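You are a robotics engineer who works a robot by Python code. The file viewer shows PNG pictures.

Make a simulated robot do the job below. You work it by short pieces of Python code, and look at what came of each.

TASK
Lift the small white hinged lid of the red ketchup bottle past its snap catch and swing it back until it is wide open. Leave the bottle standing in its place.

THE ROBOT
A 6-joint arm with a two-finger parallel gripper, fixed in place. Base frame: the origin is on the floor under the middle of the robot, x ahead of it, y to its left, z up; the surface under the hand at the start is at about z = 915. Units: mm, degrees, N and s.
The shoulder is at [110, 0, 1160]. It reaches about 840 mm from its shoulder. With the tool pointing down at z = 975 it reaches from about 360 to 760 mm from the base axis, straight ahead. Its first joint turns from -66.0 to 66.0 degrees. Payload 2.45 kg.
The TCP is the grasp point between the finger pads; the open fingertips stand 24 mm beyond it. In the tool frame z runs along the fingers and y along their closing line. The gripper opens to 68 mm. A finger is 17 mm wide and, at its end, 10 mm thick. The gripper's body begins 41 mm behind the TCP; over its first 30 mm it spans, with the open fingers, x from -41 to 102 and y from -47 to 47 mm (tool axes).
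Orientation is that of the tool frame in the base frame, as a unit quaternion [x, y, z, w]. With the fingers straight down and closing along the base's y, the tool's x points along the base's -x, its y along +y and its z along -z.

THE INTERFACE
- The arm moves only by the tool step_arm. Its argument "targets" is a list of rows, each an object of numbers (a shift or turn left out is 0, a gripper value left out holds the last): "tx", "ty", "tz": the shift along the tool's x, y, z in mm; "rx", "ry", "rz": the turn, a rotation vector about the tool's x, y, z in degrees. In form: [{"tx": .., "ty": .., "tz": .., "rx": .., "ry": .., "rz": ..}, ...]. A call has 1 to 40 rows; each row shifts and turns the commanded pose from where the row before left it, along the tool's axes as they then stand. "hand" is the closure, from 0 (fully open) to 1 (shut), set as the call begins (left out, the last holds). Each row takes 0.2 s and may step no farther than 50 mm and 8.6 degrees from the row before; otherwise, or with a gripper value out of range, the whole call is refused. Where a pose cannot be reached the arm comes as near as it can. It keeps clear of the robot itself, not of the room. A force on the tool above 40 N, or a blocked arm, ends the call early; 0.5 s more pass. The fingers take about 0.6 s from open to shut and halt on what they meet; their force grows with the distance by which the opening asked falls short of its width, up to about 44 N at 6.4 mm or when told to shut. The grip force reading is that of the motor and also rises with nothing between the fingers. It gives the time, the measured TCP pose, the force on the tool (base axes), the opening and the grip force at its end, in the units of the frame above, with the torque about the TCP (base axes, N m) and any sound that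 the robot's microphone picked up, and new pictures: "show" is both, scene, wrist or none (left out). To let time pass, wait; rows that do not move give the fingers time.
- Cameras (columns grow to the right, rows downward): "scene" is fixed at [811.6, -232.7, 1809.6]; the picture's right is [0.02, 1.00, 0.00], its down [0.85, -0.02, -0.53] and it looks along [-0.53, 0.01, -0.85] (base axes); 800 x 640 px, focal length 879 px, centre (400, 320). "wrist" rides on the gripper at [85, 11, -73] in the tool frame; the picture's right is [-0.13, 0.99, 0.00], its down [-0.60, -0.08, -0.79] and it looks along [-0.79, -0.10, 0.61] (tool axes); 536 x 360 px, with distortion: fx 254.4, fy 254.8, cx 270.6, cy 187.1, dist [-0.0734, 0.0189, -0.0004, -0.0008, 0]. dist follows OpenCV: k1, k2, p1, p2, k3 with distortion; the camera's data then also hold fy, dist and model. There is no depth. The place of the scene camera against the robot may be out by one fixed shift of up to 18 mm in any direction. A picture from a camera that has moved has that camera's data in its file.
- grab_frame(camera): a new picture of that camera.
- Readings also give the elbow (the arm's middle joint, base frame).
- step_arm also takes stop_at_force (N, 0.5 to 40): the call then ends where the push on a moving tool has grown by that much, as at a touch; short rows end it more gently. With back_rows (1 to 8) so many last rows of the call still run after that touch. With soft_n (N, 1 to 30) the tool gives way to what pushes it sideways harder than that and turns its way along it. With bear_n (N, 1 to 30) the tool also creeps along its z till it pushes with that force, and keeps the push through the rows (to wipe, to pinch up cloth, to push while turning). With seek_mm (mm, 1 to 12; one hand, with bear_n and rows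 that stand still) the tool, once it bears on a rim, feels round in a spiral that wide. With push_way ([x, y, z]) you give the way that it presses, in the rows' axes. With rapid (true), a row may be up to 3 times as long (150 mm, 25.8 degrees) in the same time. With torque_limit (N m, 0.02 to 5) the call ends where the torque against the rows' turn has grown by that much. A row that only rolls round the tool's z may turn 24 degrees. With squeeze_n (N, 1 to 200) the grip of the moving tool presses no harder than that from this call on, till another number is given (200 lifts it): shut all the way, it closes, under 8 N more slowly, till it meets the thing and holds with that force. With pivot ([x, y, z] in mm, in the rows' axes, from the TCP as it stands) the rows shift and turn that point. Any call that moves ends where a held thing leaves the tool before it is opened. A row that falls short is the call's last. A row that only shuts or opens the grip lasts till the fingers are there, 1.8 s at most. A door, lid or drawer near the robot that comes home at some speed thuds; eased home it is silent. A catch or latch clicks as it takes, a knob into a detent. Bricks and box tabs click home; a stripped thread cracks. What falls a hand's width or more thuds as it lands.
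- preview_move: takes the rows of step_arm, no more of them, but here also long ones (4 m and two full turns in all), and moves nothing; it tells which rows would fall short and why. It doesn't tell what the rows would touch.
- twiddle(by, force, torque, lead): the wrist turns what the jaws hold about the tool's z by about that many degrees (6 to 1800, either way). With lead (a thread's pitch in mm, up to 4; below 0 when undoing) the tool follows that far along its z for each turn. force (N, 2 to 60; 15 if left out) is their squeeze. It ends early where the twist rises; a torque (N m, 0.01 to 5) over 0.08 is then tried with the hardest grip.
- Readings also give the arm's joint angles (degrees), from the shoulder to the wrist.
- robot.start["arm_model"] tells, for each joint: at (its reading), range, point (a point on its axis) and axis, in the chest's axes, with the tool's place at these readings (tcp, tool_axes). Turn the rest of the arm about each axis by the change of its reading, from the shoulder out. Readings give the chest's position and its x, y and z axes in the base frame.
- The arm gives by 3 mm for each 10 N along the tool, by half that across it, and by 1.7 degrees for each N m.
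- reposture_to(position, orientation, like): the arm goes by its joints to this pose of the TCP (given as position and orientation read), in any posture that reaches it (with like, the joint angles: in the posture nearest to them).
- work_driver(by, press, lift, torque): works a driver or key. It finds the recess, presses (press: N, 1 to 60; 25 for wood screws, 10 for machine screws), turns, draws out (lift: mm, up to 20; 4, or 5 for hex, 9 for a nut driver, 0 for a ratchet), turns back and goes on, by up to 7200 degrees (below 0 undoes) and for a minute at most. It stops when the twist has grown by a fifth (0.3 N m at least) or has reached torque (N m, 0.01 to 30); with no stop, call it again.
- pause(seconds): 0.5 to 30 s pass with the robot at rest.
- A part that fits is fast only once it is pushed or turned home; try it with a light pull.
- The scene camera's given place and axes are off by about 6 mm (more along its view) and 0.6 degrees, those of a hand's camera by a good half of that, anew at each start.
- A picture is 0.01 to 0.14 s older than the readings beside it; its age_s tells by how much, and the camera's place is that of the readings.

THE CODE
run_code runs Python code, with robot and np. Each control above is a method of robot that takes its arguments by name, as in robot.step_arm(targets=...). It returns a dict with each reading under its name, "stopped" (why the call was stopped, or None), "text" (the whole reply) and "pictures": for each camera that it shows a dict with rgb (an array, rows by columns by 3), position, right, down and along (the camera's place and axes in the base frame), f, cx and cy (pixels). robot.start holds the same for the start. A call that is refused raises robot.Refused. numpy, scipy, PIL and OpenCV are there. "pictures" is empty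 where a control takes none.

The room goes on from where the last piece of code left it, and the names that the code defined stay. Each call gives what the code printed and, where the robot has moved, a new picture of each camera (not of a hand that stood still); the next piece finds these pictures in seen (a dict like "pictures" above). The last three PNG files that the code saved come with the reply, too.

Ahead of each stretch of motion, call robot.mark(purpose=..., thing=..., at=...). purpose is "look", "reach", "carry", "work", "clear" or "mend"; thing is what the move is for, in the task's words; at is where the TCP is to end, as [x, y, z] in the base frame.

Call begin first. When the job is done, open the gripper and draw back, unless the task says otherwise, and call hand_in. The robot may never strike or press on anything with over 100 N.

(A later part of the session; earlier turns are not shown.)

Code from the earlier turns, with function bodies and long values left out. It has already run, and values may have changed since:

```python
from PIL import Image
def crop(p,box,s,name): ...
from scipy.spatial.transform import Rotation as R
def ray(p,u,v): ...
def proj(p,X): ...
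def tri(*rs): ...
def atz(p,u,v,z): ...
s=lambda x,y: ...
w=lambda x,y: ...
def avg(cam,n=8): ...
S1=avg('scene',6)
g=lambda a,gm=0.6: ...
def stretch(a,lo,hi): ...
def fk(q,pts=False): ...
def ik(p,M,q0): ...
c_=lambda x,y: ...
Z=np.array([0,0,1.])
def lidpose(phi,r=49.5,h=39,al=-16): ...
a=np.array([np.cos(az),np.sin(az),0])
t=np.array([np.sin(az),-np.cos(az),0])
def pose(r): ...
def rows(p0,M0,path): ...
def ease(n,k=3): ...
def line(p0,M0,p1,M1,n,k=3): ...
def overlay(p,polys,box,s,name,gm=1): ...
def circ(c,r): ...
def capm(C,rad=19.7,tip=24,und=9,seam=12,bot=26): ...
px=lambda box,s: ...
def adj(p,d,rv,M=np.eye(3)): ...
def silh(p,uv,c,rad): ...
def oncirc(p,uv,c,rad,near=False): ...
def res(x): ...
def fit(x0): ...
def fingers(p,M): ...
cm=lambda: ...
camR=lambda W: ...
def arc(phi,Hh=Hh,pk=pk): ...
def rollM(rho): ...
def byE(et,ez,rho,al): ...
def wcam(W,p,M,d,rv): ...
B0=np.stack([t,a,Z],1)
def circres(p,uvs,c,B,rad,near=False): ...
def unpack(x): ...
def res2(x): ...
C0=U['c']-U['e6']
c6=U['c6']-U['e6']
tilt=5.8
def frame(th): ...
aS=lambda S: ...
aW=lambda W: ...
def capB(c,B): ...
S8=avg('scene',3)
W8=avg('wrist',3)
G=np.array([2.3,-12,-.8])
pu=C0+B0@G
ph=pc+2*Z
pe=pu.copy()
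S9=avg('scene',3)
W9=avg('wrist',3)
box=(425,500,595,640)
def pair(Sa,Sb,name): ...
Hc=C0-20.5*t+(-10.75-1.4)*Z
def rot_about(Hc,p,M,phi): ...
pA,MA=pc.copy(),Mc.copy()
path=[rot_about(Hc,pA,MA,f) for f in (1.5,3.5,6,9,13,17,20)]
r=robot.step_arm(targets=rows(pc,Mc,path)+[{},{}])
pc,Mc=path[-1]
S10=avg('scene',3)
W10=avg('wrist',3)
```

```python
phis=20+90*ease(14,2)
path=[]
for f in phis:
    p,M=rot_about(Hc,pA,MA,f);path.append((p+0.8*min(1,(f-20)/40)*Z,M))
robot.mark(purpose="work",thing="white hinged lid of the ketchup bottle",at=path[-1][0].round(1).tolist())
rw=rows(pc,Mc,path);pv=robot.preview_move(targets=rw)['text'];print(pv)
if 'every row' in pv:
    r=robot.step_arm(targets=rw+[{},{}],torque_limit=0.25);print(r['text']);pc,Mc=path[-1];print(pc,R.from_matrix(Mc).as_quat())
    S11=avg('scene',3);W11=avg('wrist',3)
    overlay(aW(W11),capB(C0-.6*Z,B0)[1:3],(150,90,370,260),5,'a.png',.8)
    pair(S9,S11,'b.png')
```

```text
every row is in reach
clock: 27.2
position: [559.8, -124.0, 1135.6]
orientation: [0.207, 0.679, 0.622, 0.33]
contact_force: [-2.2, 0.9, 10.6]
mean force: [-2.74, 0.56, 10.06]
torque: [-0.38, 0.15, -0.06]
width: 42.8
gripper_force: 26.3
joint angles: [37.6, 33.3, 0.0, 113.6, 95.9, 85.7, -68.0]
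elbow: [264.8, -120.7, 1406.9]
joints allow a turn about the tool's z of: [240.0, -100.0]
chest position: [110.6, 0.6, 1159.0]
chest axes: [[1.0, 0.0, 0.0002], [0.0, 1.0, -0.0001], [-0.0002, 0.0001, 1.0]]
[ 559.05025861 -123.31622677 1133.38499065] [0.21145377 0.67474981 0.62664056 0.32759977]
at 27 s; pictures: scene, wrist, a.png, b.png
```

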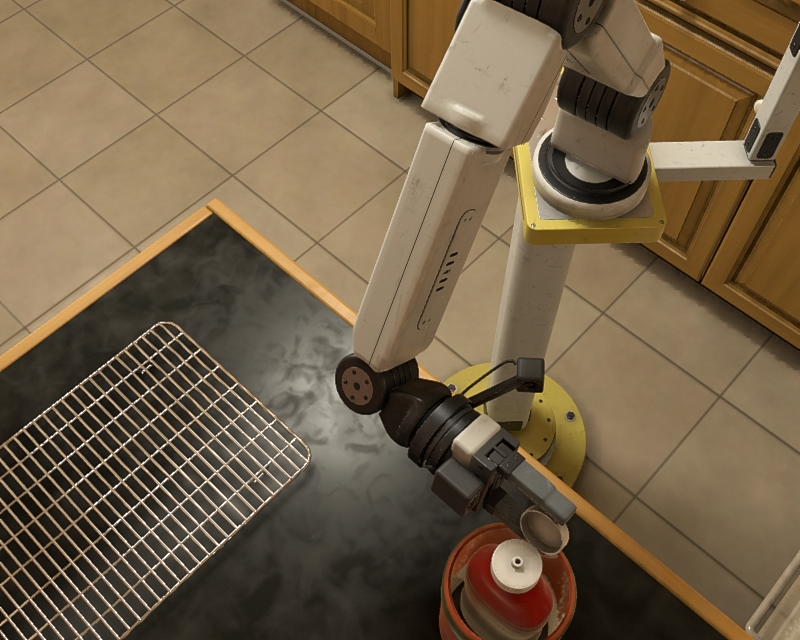

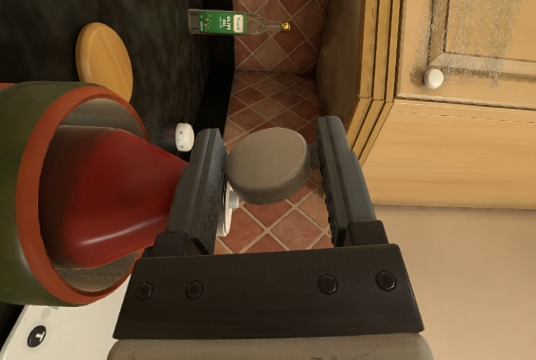

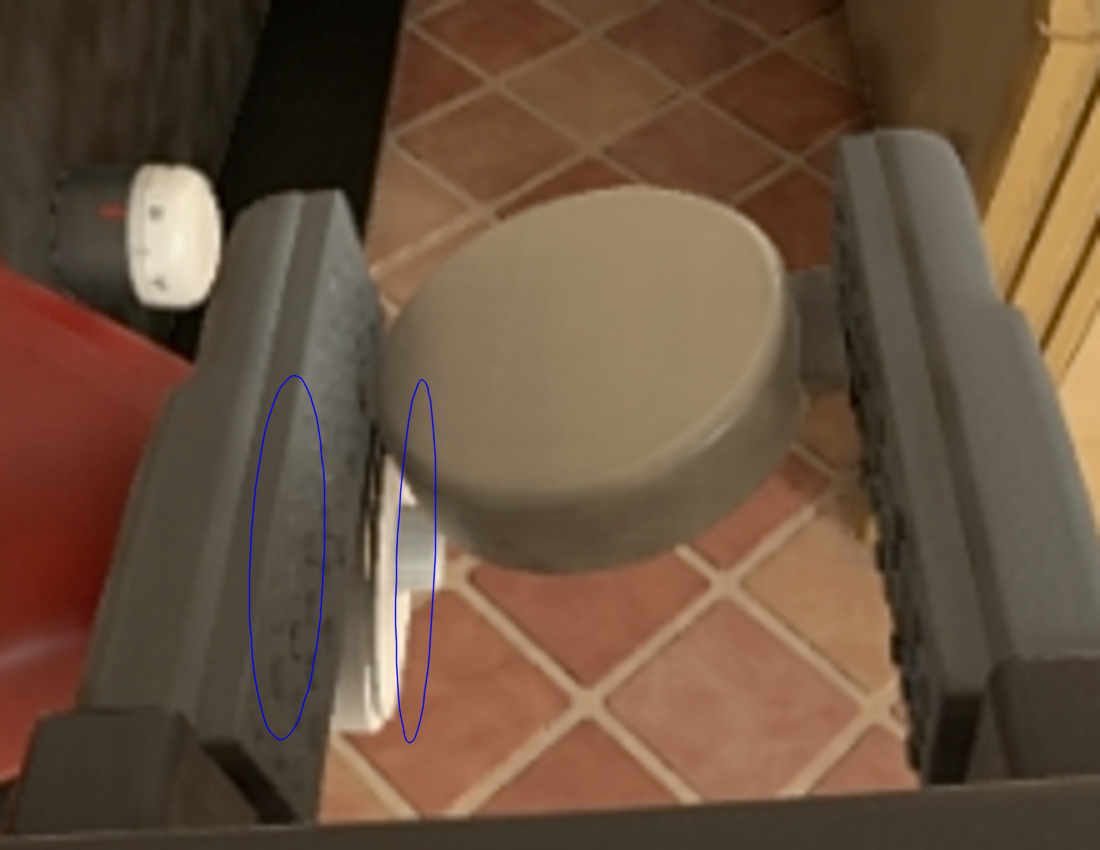

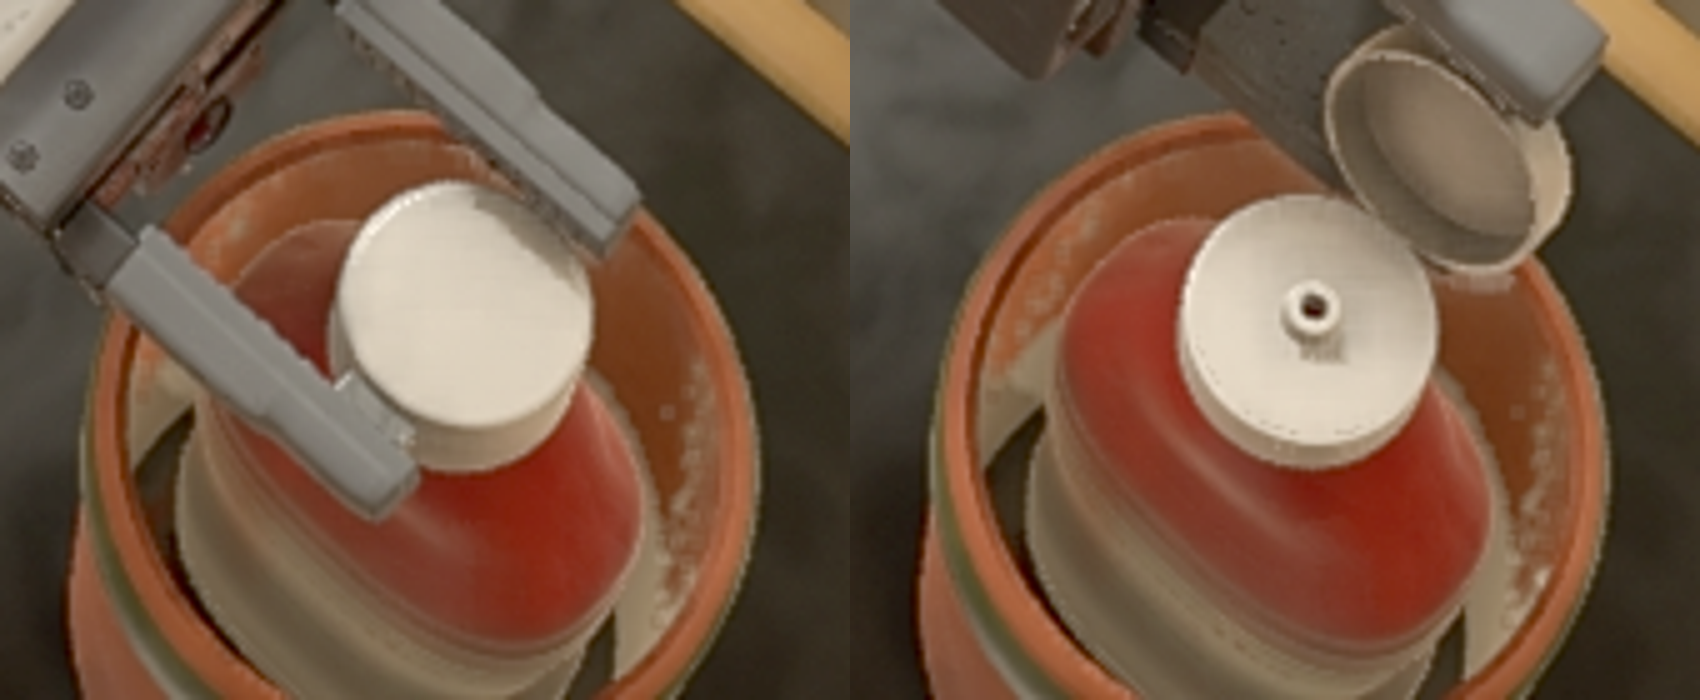

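```python
path=[(pc+1.0*Z+.2*t,Mc),(pc+1.9*Z+.5*t+.3*a,Mc)]
robot.mark(purpose="clear",thing="white hinged lid of the ketchup bottle",at=path[-1][0].round(1).tolist())
r=robot.step_arm(targets=rows(pc,Mc,path));print(r['contact_force'],r['torque']);pc,Mc=path[-1]
r=robot.step_arm(targets=[{}],hand=1-54/68);print(r['text'])
S12=avg('scene',3);W12=avg('wrist',3)
HZ=np.array([-20.8,0,-10.1])
def lidB(phi,C=C0):
    B=frame(phi);c=C+B0@HZ-B@HZ;m=capB(c,B);return [m[0],m[1],m[3]]
overlay(aW(W12),capB(C0,B0)[1:3]+lidB(110),(150,90,370,260),5,'a.png',.8)
overlay(aS(S12),capB(C0,B0)[1:3]+lidB(110),(450,470,600,620),7,'b.png',.8)
```

```text
[-1.7, -0.9, 6.2] [-0.29, 0.21, -0.09]
clock: 28.9
position: [560.7, -125.5, 1137.0]
orientation: [0.21, 0.678, 0.624, 0.328]
contact_force: [0.2, 0.5, 0.4]
mean force: [0.24, -0.15, 0.07]
torque: [0.0, 0.02, 0.02]
width: 54.0
gripper_force: 0.1
joint angles: [37.6, 33.2, 0.0, 113.5, 95.9, 85.6, -67.6]
elbow: [264.8, -120.7, 1406.9]
joints allow a turn about the tool's z of: [240.0, -100.0]
chest position: [110.8, 0.5, 1159.0]
chest axes: [[1.0, 0.0, 0.0], [0.0, 1.0, 0.0], [0.0, 0.0, 1.0]]
at 29 s; pictures: scene, wrist, a.png, b.png
```

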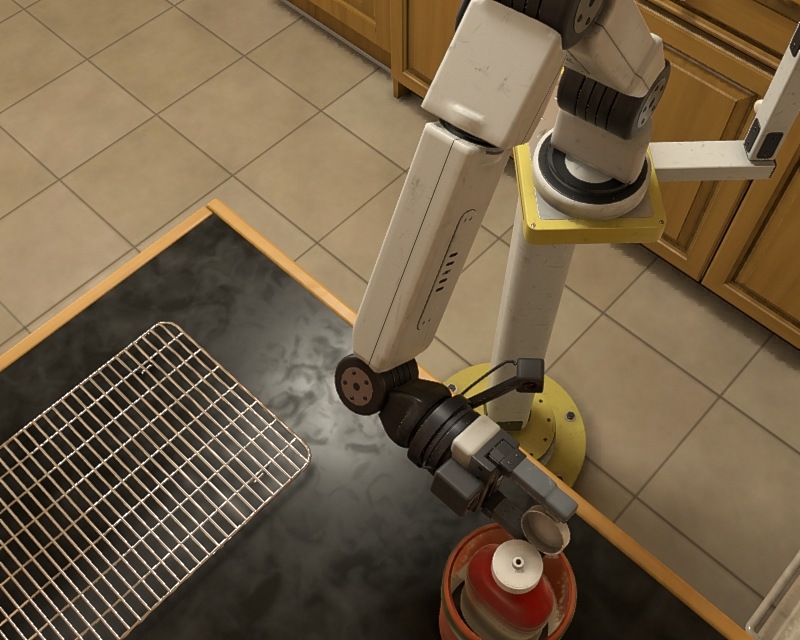

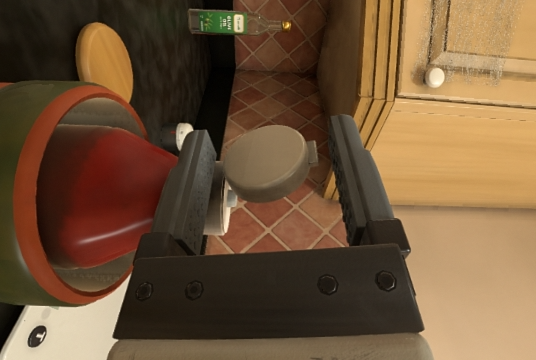

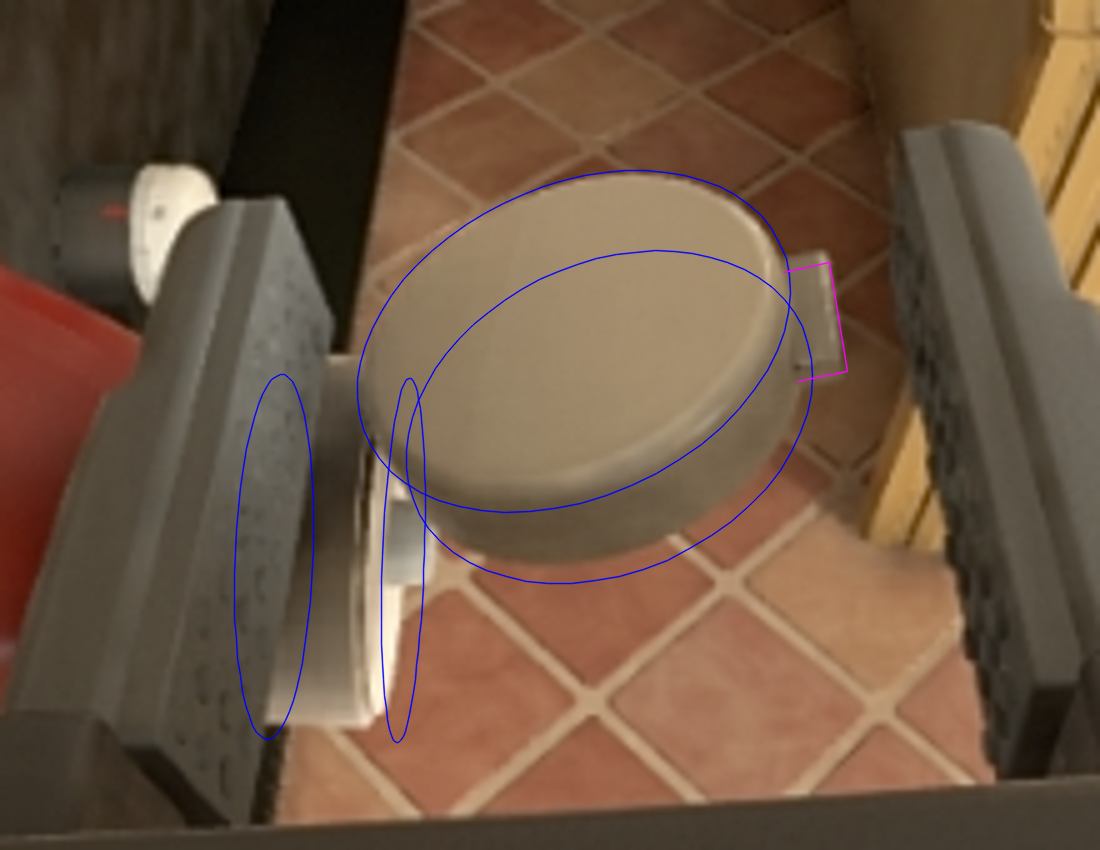

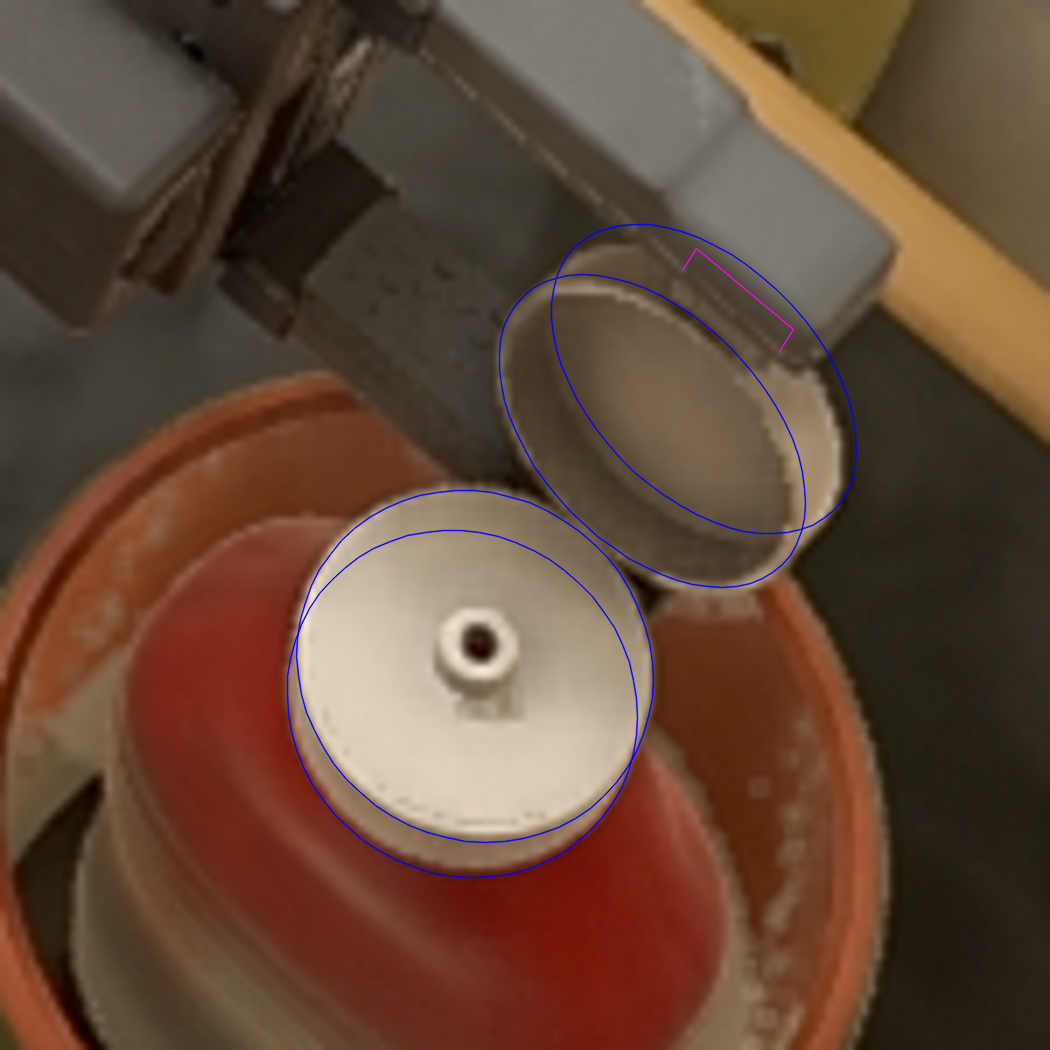

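```python
def e2(d): return np.array([np.cos(np.radians(d)),np.sin(np.radians(d))])
h2=HZ[[0,2]]
def dense(Pg): 
    Pg=np.array(Pg,float);return np.concatenate([np.linspace(Pg[i],Pg[(i+1)%len(Pg)],60) for i in range(len(Pg))])
def lid2(phi): return dense([h2+r_*e2(phi)+h*e2(phi+90) for r_,h in [(.7,-.65),(40.85,-.65),(40.85,1.7),(44.1,1.7),(44.1,4.2),(40.85,4.2),(40.85,10.1),(.7,10.1)]])
base2=dense([(-20.1,-10.5),(20.1,-10.5),(20.1,-25),(27,-75),(-27,-75),(-20.1,-25)])
def clear(T,rho,Pts,hg=27):
    x=(Pts-T)@e2(rho);n=(Pts-T)@e2(rho+90);o=[]
    for sg in (-1,1):
        dx=abs(x)-8.5;dn=abs(sg*n-(hg+7))-7
        o.append(np.where((dx<0)&(dn<0),np.maximum(dx,dn),np.hypot(np.maximum(dx,0),np.maximum(dn,0))).min().round(1))
    return o
def pushT(phi,rho=135):
    if phi<=rho: return h2+40.85*e2(phi)-.65*e2(phi+90)+27*e2(rho+90)
    return h2+32.35*e2(phi)-.65*e2(phi+90)+8.5*e2(rho)+27*e2(rho+90)
T0=(B0.T@(pc-C0))[[0,2]];al=(pc-C0)@a;print(T0,al)
seq=[(T0+(pushT(104)-T0)*u,190.2-55.2*u) for u in ease(8,1.5)]
for T,rho in seq: print(T.round(1),round(rho,1),clear(T,rho,lid2(108)),clear(T,rho,base2))
for f in (110,120,135,150,165,178): print(f,pushT(f).round(1),clear(pushT(f),135,lid2(f)),clear(pushT(f),135,base2))
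to3=lambda T,rho:(C0+T[0]*t+al*a+T[1]*Z,rollM(rho))
```

```text
[-37.14800084   8.57189133] -11.700000000000014
[-37.7   8.7] 187.4 [np.float64(4.8), np.float64(5.0)] [np.float64(48.7), np.float64(3.1)]
[-39.5   9. ] 179.2 [np.float64(4.6), np.float64(5.6)] [np.float64(47.5), np.float64(10.5)]
[-41.3   9.3] 170.9 [np.float64(4.4), np.float64(9.0)] [np.float64(45.9), np.float64(17.1)]
[-43.1   9.6] 162.6 [np.float64(4.1), np.float64(13.9)] [np.float64(43.8), np.float64(23.0)]
[-44.9   9.9] 154.3 [np.float64(3.8), np.float64(19.2)] [np.float64(41.4), np.float64(28.9)]
[-46.7  10.2] 146.0 [np.float64(3.5), np.float64(24.3)] [np.float64(38.6), np.float64(34.7)]
[-48.5  10.5] 137.8 [np.float64(2.8), np.float64(29.1)] [np.float64(35.5), np.float64(40.3)]
[-49.1  10.6] 135.0 [np.float64(2.5), np.float64(30.7)] [np.float64(34.4), np.float64(42.1)]
110 [-53.3   9.4] [np.float64(-0.0), np.float64(34.6)] [np.float64(34.0), np.float64(46.2)]
120 [-59.8   6.5] [np.float64(-0.0), np.float64(39.2)] [np.float64(33.4), np.float64(52.7)]
135 [-68.3   0.2] [np.float64(-0.0), np.float64(43.2)] [np.float64(33.1), np.float64(60.7)]
150 [-73.6  -6.4] [np.float64(0.1), np.float64(41.4)] [np.float64(32.2), np.float64(65.1)]
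165 [-77.  -14.2] [np.float64(0.2), np.float64(40.4)] [np.float64(29.2), np.float64(67.4)]
178 [-78.2 -21.4] [np.float64(0.2), np.float64(40.4)] [np.float64(26.1), np.float64(67.6)]
at 29 s; pictures: none, as the robot has not moved
```

```python
seq=[(T0+(pushT(104)-T0)*u,190.2-55.2*u) for u in (.07,.21,.36,.51,.66,.81,.94)]+[(pushT(f),135) for f in (107,113,119,125,130,134)]
path=[to3(*k) for k in seq]
robot.mark(purpose="work",thing="white hinged lid of the ketchup bottle",at=path[-1][0].round(1).tolist())
r=robot.step_arm(targets=rows(pc,Mc,path)+[{},{}]);print(r['text']);pc,Mc=path[-1]
S13=avg('scene',3);W13=avg('wrist',3)
overlay(aW(W13),capB(C0,B0)[1:3]+lidB(134),(200,90,420,260),5,'a.png',.8)
overlay(aS(S13),capB(C0,B0)[1:3]+lidB(134),(450,470,600,620),7,'b.png',.8)
```

```text
clock: 32.1
position: [537.3, -101.7, 1125.8]
orientation: [0.499, 0.503, 0.706, 0.001]
contact_force: [0.2, -0.3, 0.7]
mean force: [0.11, 0.06, 0.2]
torque: [-0.03, -0.01, 0.02]
width: 54.0
gripper_force: 0.1
joint angles: [36.8, 31.5, 0.0, 120.1, 97.1, 86.0, -17.1]
elbow: [263.5, -116.0, 1412.9]
joints allow a turn about the tool's z of: [190.0, -150.0]
chest position: [110.8, 0.5, 1159.0]
chest axes: [[1.0, 0.0, 0.0], [0.0, 1.0, 0.0], [0.0, 0.0, 1.0]]
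at 32 s; pictures: scene, wrist, a.png, b.png
```

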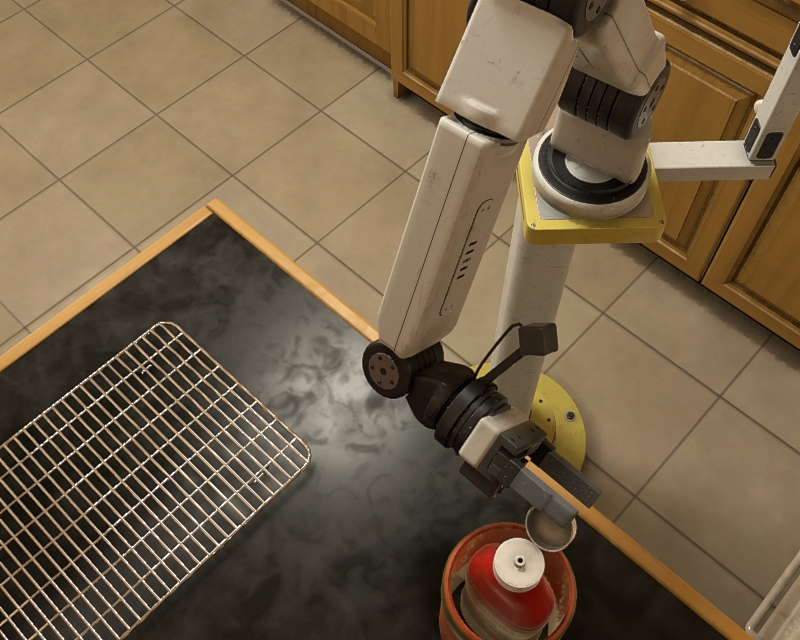

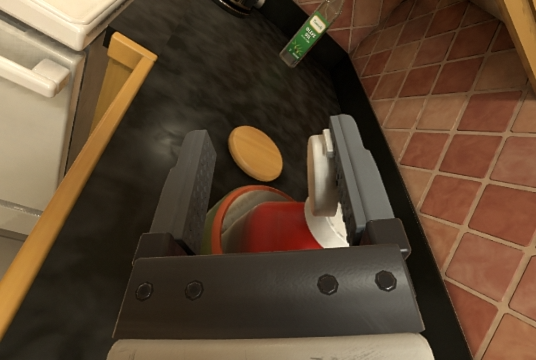

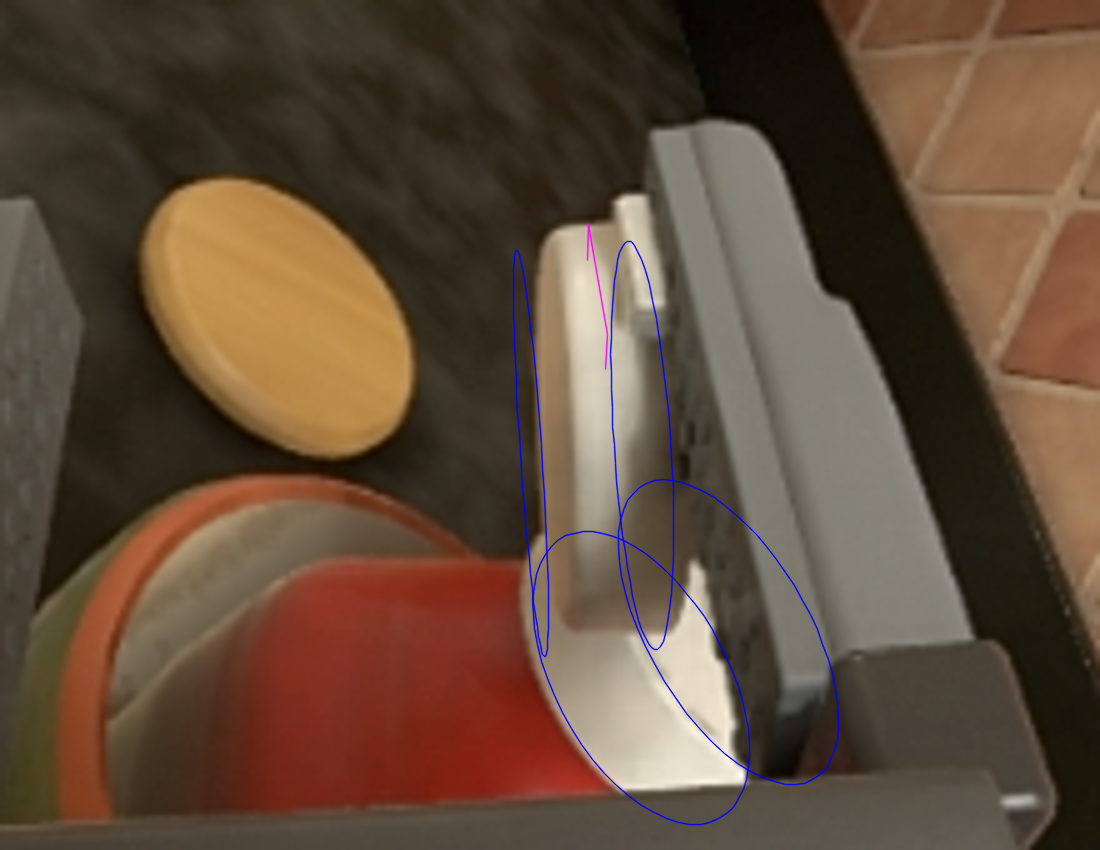

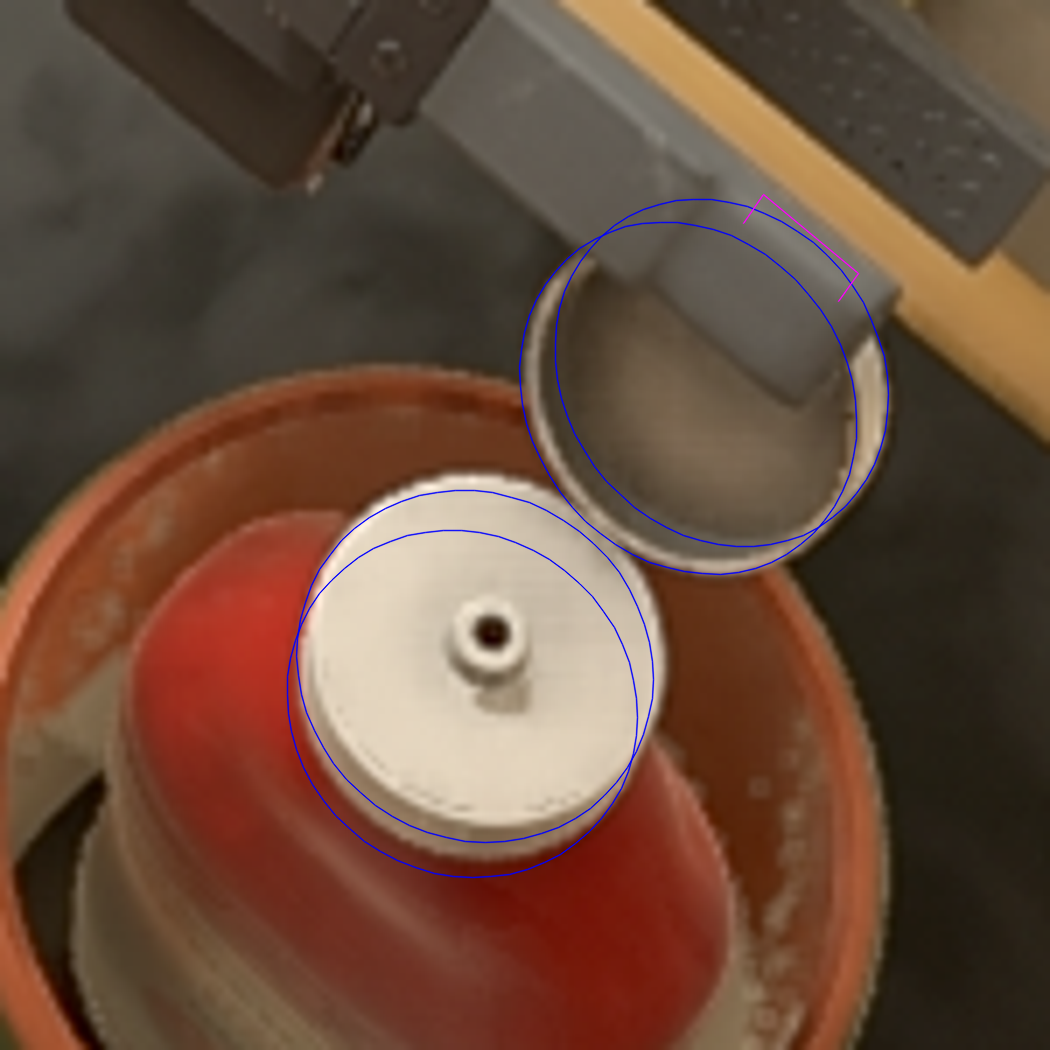

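```python
S13=avg('scene',6);W13=avg('wrist',6)
overlay(W13,[],(285,115,375,255),8,'a.png',1)
overlay(aS(S13),fingers(pc+Mc@[0,-7,0],Mc)[:1],(485,495,595,600),10,'b.png',.9)
pair(S12,S13,'c.png')
```

```text
at 32 s; pictures: a.png, b.png, c.png
```

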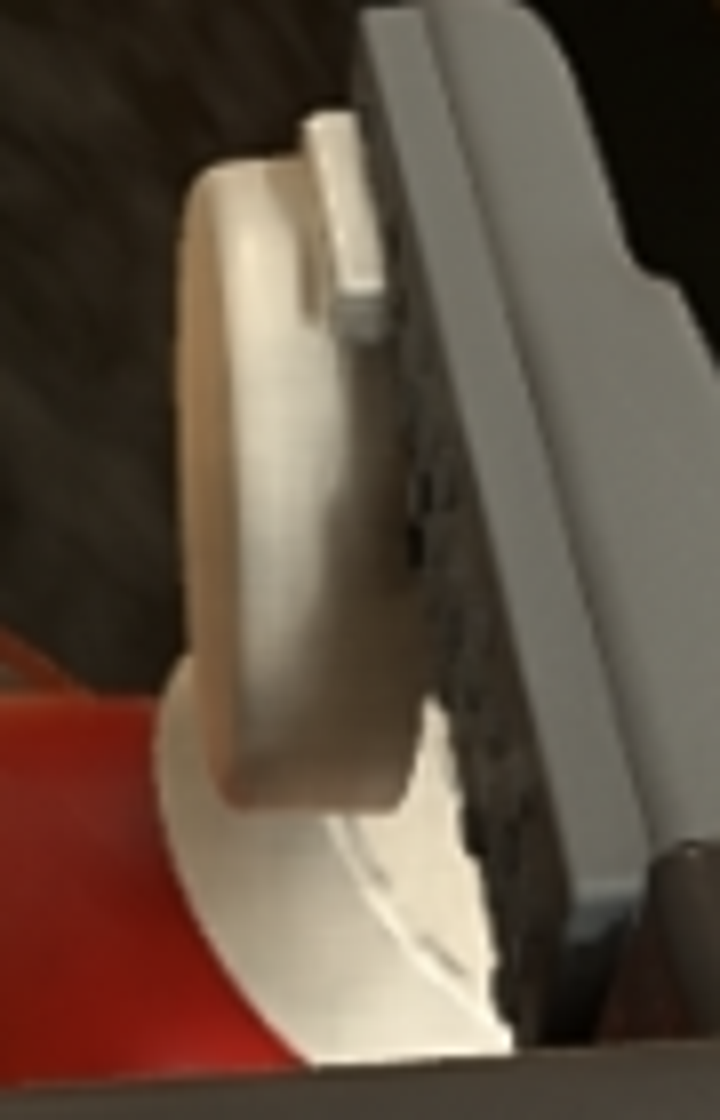

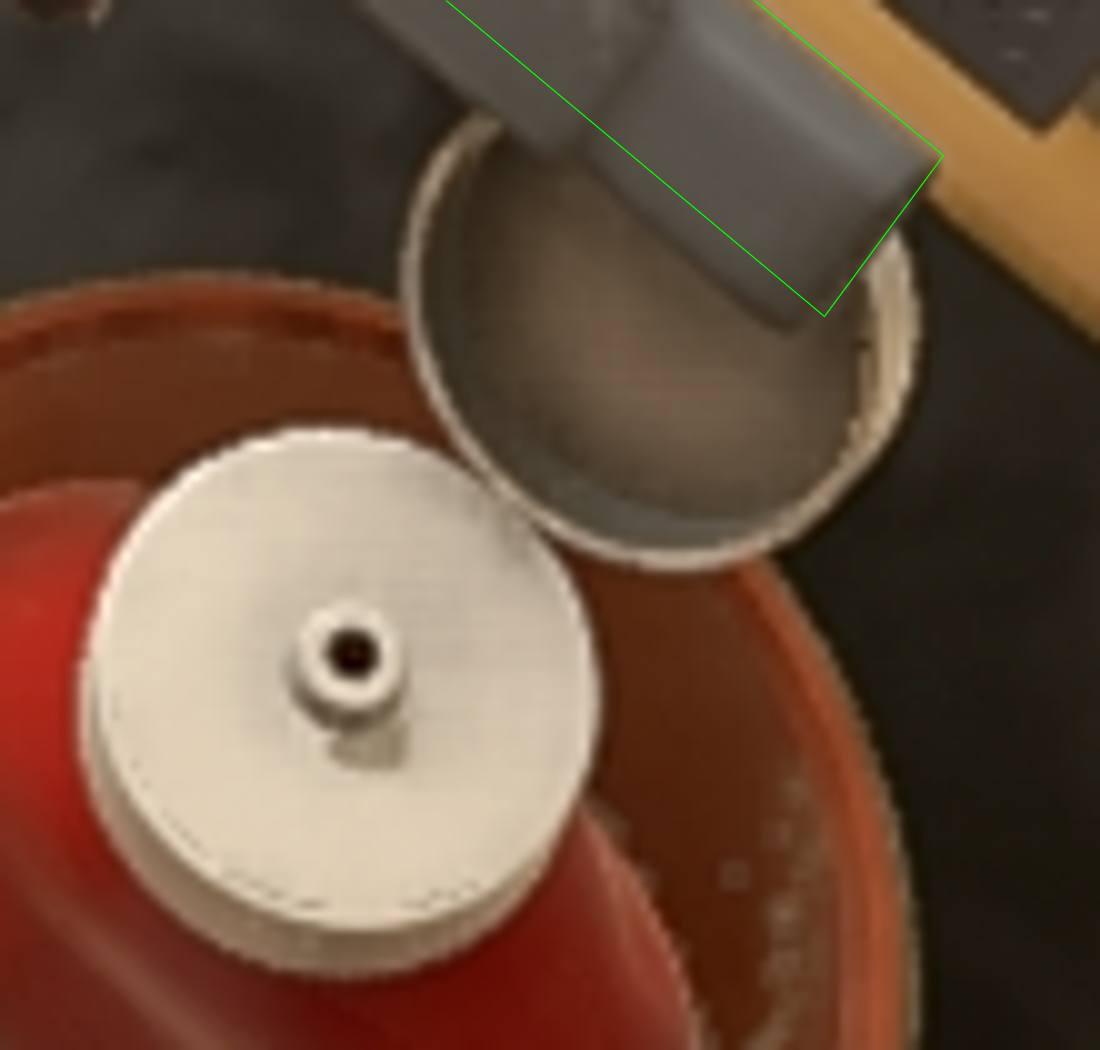

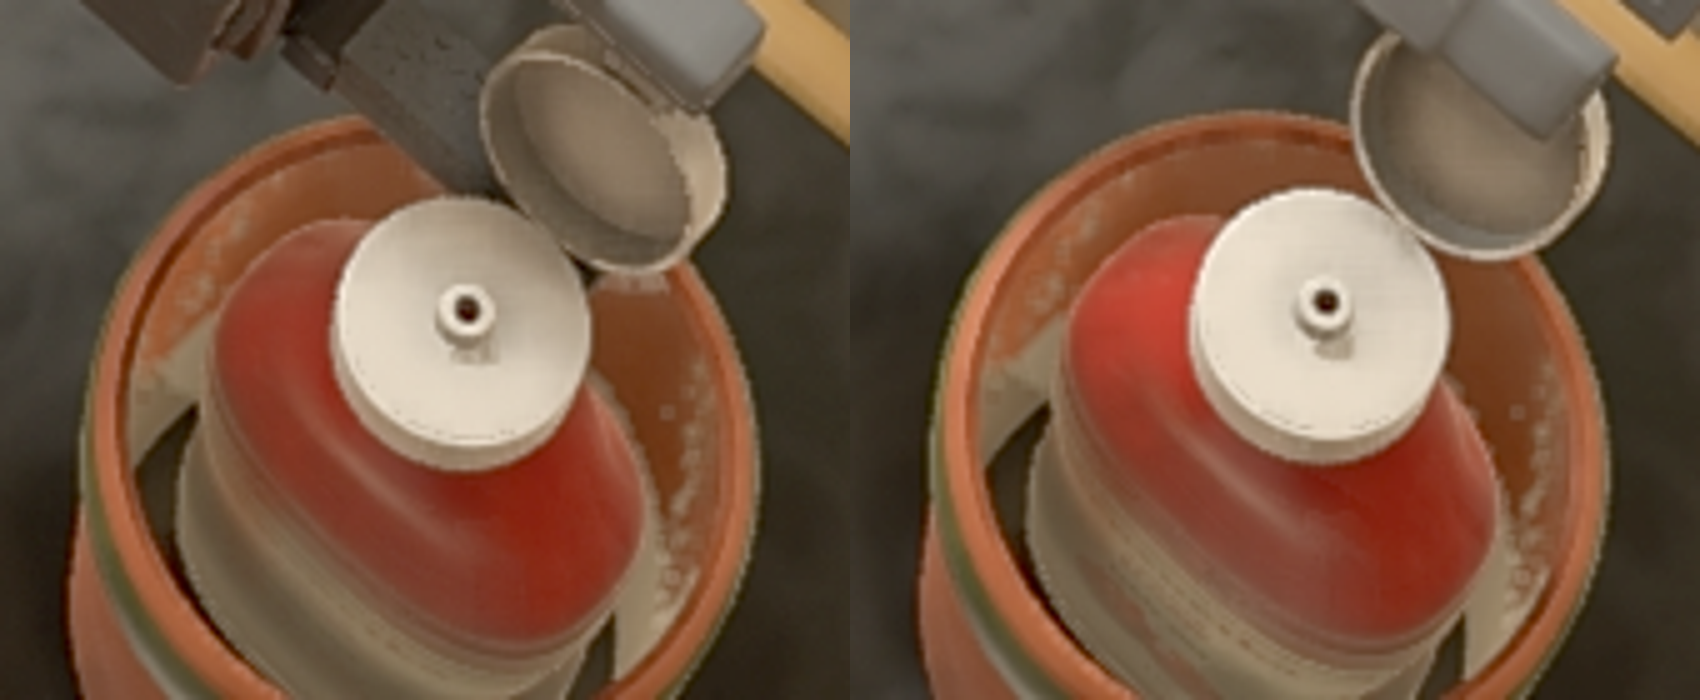

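```python
T1=pushT(134)
path=[to3(T1+k*e2(226),135) for k in (1,2.2,3.4,4.5)]
robot.mark(purpose="work",thing="white hinged lid of the ketchup bottle",at=path[-1][0].round(1).tolist())
r=robot.step_arm(targets=rows(pc,Mc,path)+[{},{},{}],stop_at_force=2);print(r['text']);pc,Mc=path[-1];print(pc)
S14=avg('scene',4);W14=avg('wrist',4)
overlay(W14,[],(285,115,375,255),8,'a.png',1)
pair(S13,S14,'c.png')
```

```text
clock: 33.7
position: [536.2, -100.0, 1123.6]
orientation: [0.499, 0.503, 0.706, 0.001]
contact_force: [-0.2, 0.5, -1.5]
mean force: [-0.03, 0.03, -0.11]
torque: [-0.02, -0.04, 0.02]
width: 54.0
gripper_force: 0.0
joint angles: [36.9, 31.7, 0.0, 120.6, 97.1, 86.1, -17.9]
elbow: [264.2, -116.3, 1413.5]
joints allow a turn about the tool's z of: [190.0, -150.0]
chest position: [110.8, 0.5, 1159.0]
chest axes: [[1.0, 0.0, 0.0], [0.0, 1.0, 0.0], [0.0, 0.0, 1.0]]
[ 535.73053565  -99.57223974 1124.12074591]
at 34 s; pictures: scene, wrist, a.png, c.png
```

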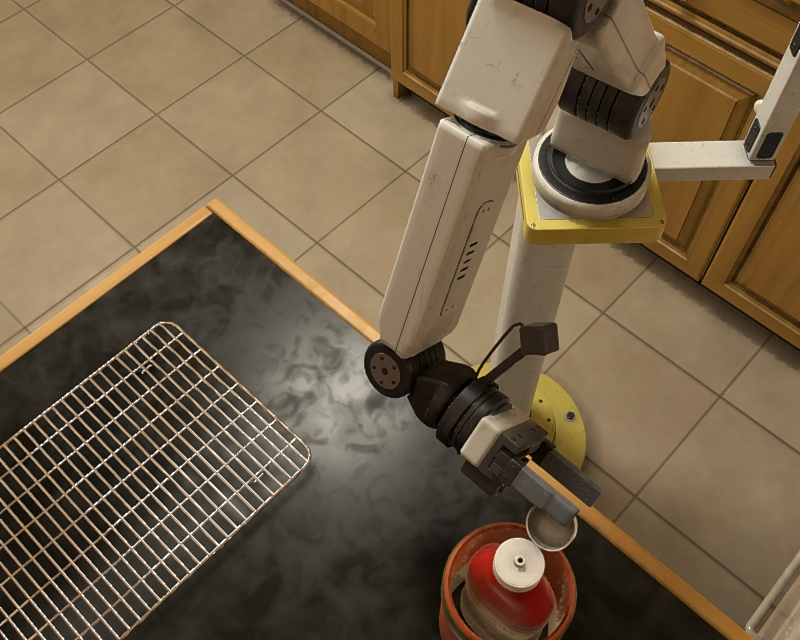

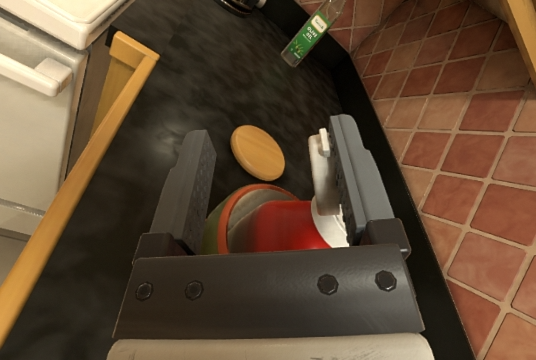

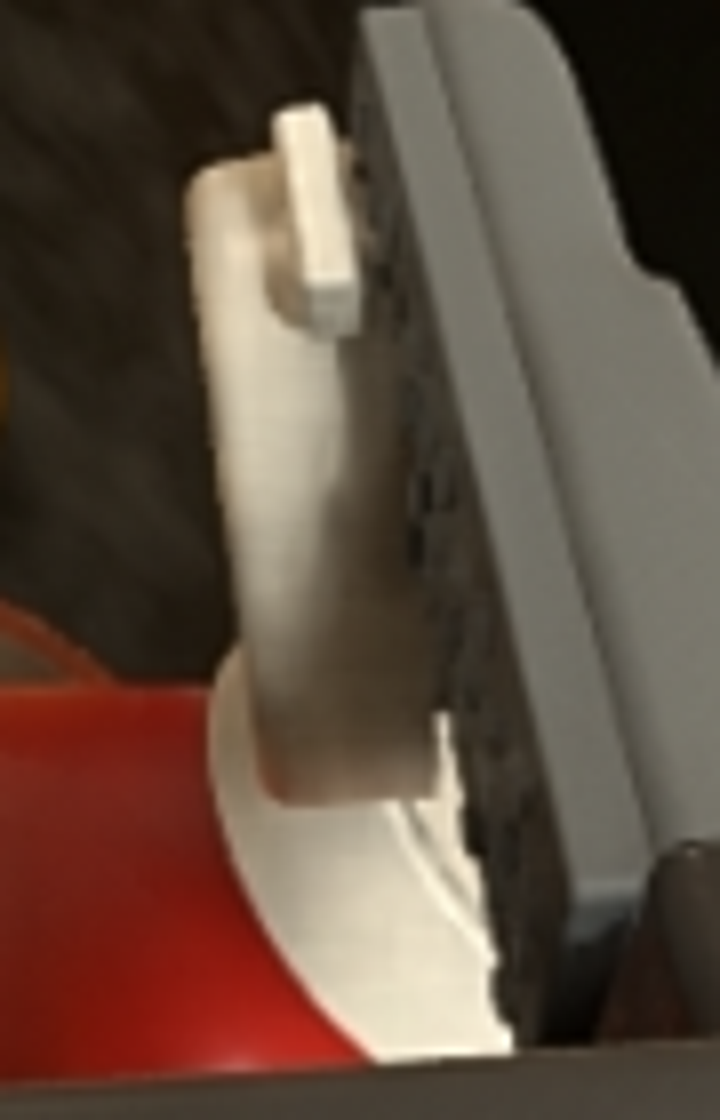

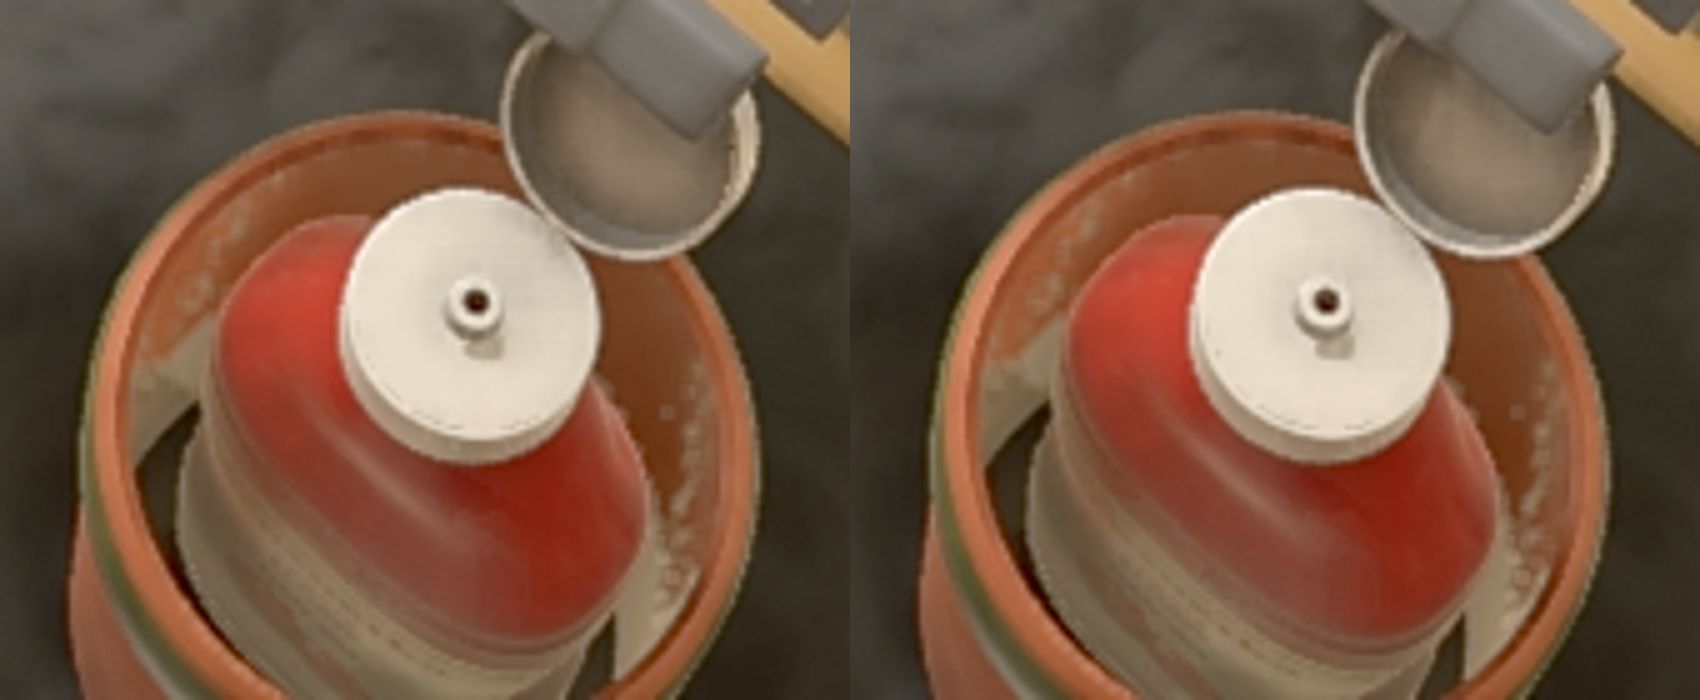

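```python
print((B0.T@(pc-C0))[[0,2]],pushT(141))
path=[to3(pushT(f),135) for f in np.arange(144,176,2.6)]
robot.mark(purpose="work",thing="white hinged lid of the ketchup bottle",at=path[-1][0].round(1).tolist())
r=robot.step_arm(targets=rows(pc,Mc,path)+[{},{}],stop_at_force=2);print(r['text']);print(path[-1][0])
pc,Mc=path[-1] if r['stopped'] is None else (pose(r)[0],Mc)
print((B0.T@(pc-C0)))
S15=avg('scene',4);W15=avg('wrist',4)
overlay(W15,[],(230,90,420,260),5,'a.png',.9)
pair(S14,S15,'c.png')
```

```text
[-70.92706932  -2.59235341] [-70.63390433  -2.31781593]
clock: 36.4
position: [530.7, -94.6, 1111.7]
orientation: [0.499, 0.503, 0.706, 0.001]
contact_force: [-0.6, 1.1, -0.8]
torque: [0.0, -0.01, 0.02]
width: 54.0
gripper_force: 0.0
joint angles: [36.7, 32.8, 0.0, 121.7, 97.4, 86.3, -20.1]
elbow: [266.6, -115.5, 1408.7]
joints allow a turn about the tool's z of: [190.0, -150.0]
chest position: [110.8, 0.5, 1159.0]
chest axes: [[1.0, 0.0, 0.0], [0.0, 1.0, 0.0], [0.0, 0.0, 1.0]]
stopped in row 11: the force on the tool changed by as much as was asked; the commanded pose now lies on the row's line, as far along as the tool got
[ 530.66950739  -94.51121148 1106.88632246]
[-78.00009963 -11.74122143 -15.01309932]
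at 36 s; pictures: scene, wrist, a.png, c.png
```

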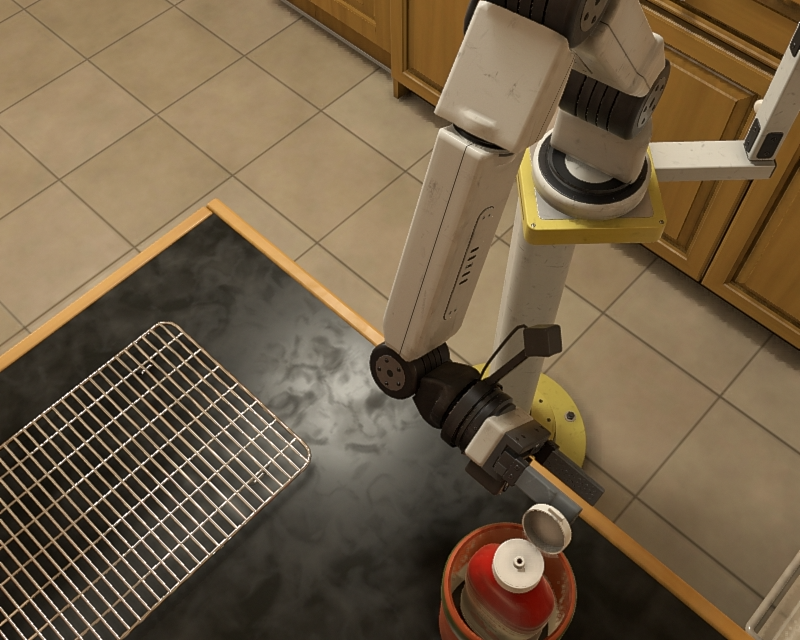

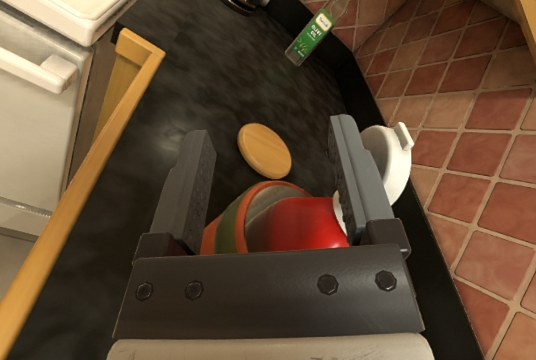

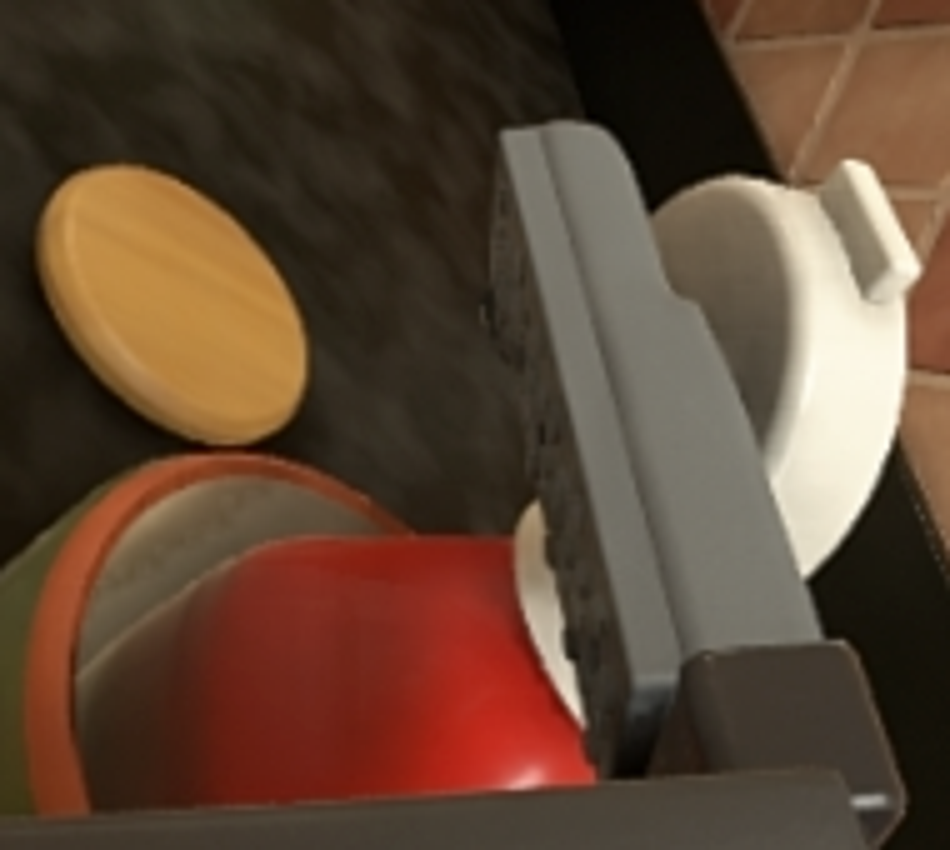

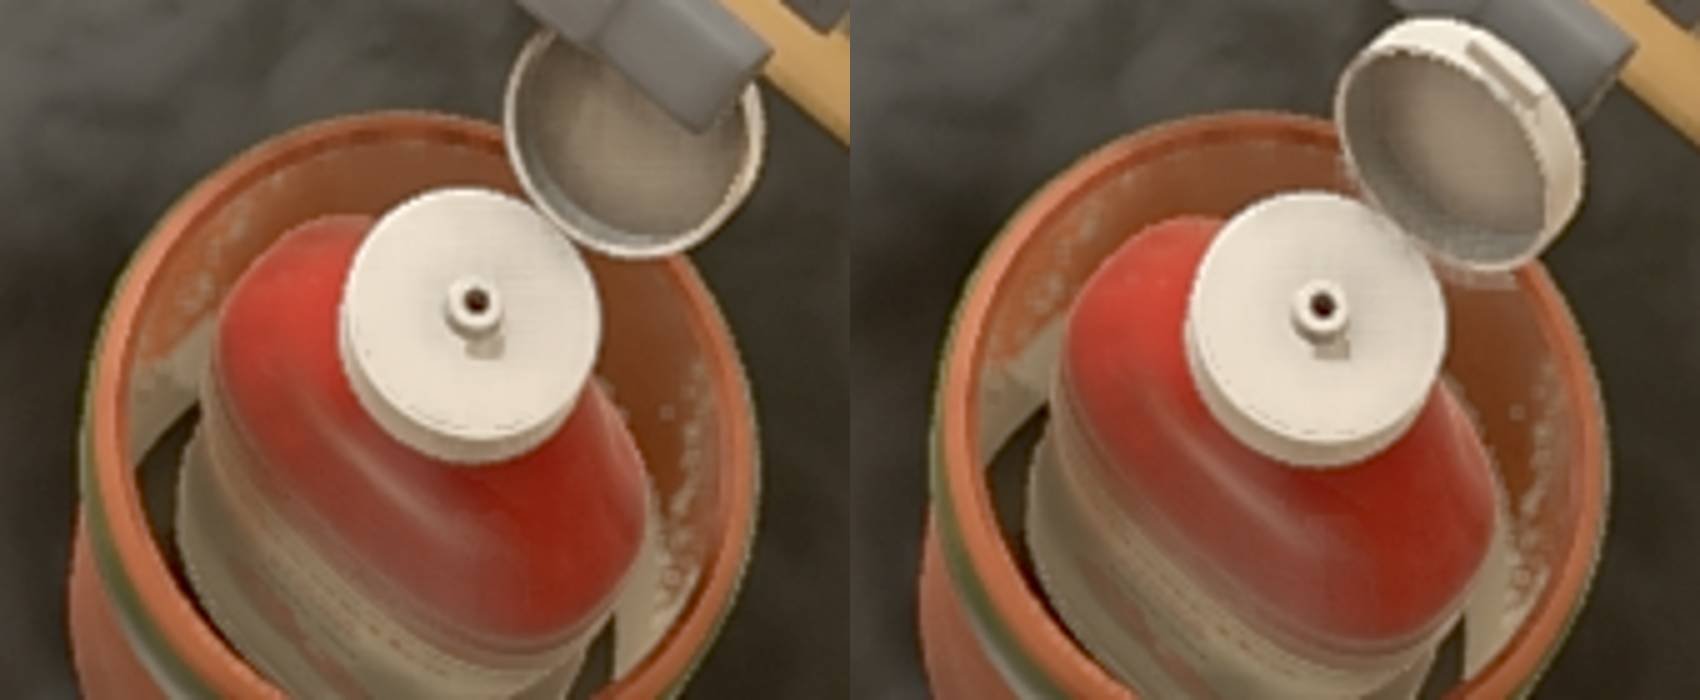

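```python
S16=avg('scene',6);W16=avg('wrist',6)
print(np.abs(S16['rgb'][495:600,490:590].astype(int)-S15['rgb'][495:600,490:590]).mean())
overlay(aS(S16),[],(485,495,595,600),10,'a.png',.9)
overlay(aS(S12),[],(485,495,595,600),10,'b.png',.9)
overlay(aS(S11),[],(485,495,595,600),10,'c.png',.9)
```

```text
0.3891428571428571
at 36 s; pictures: a.png, b.png, c.png
```

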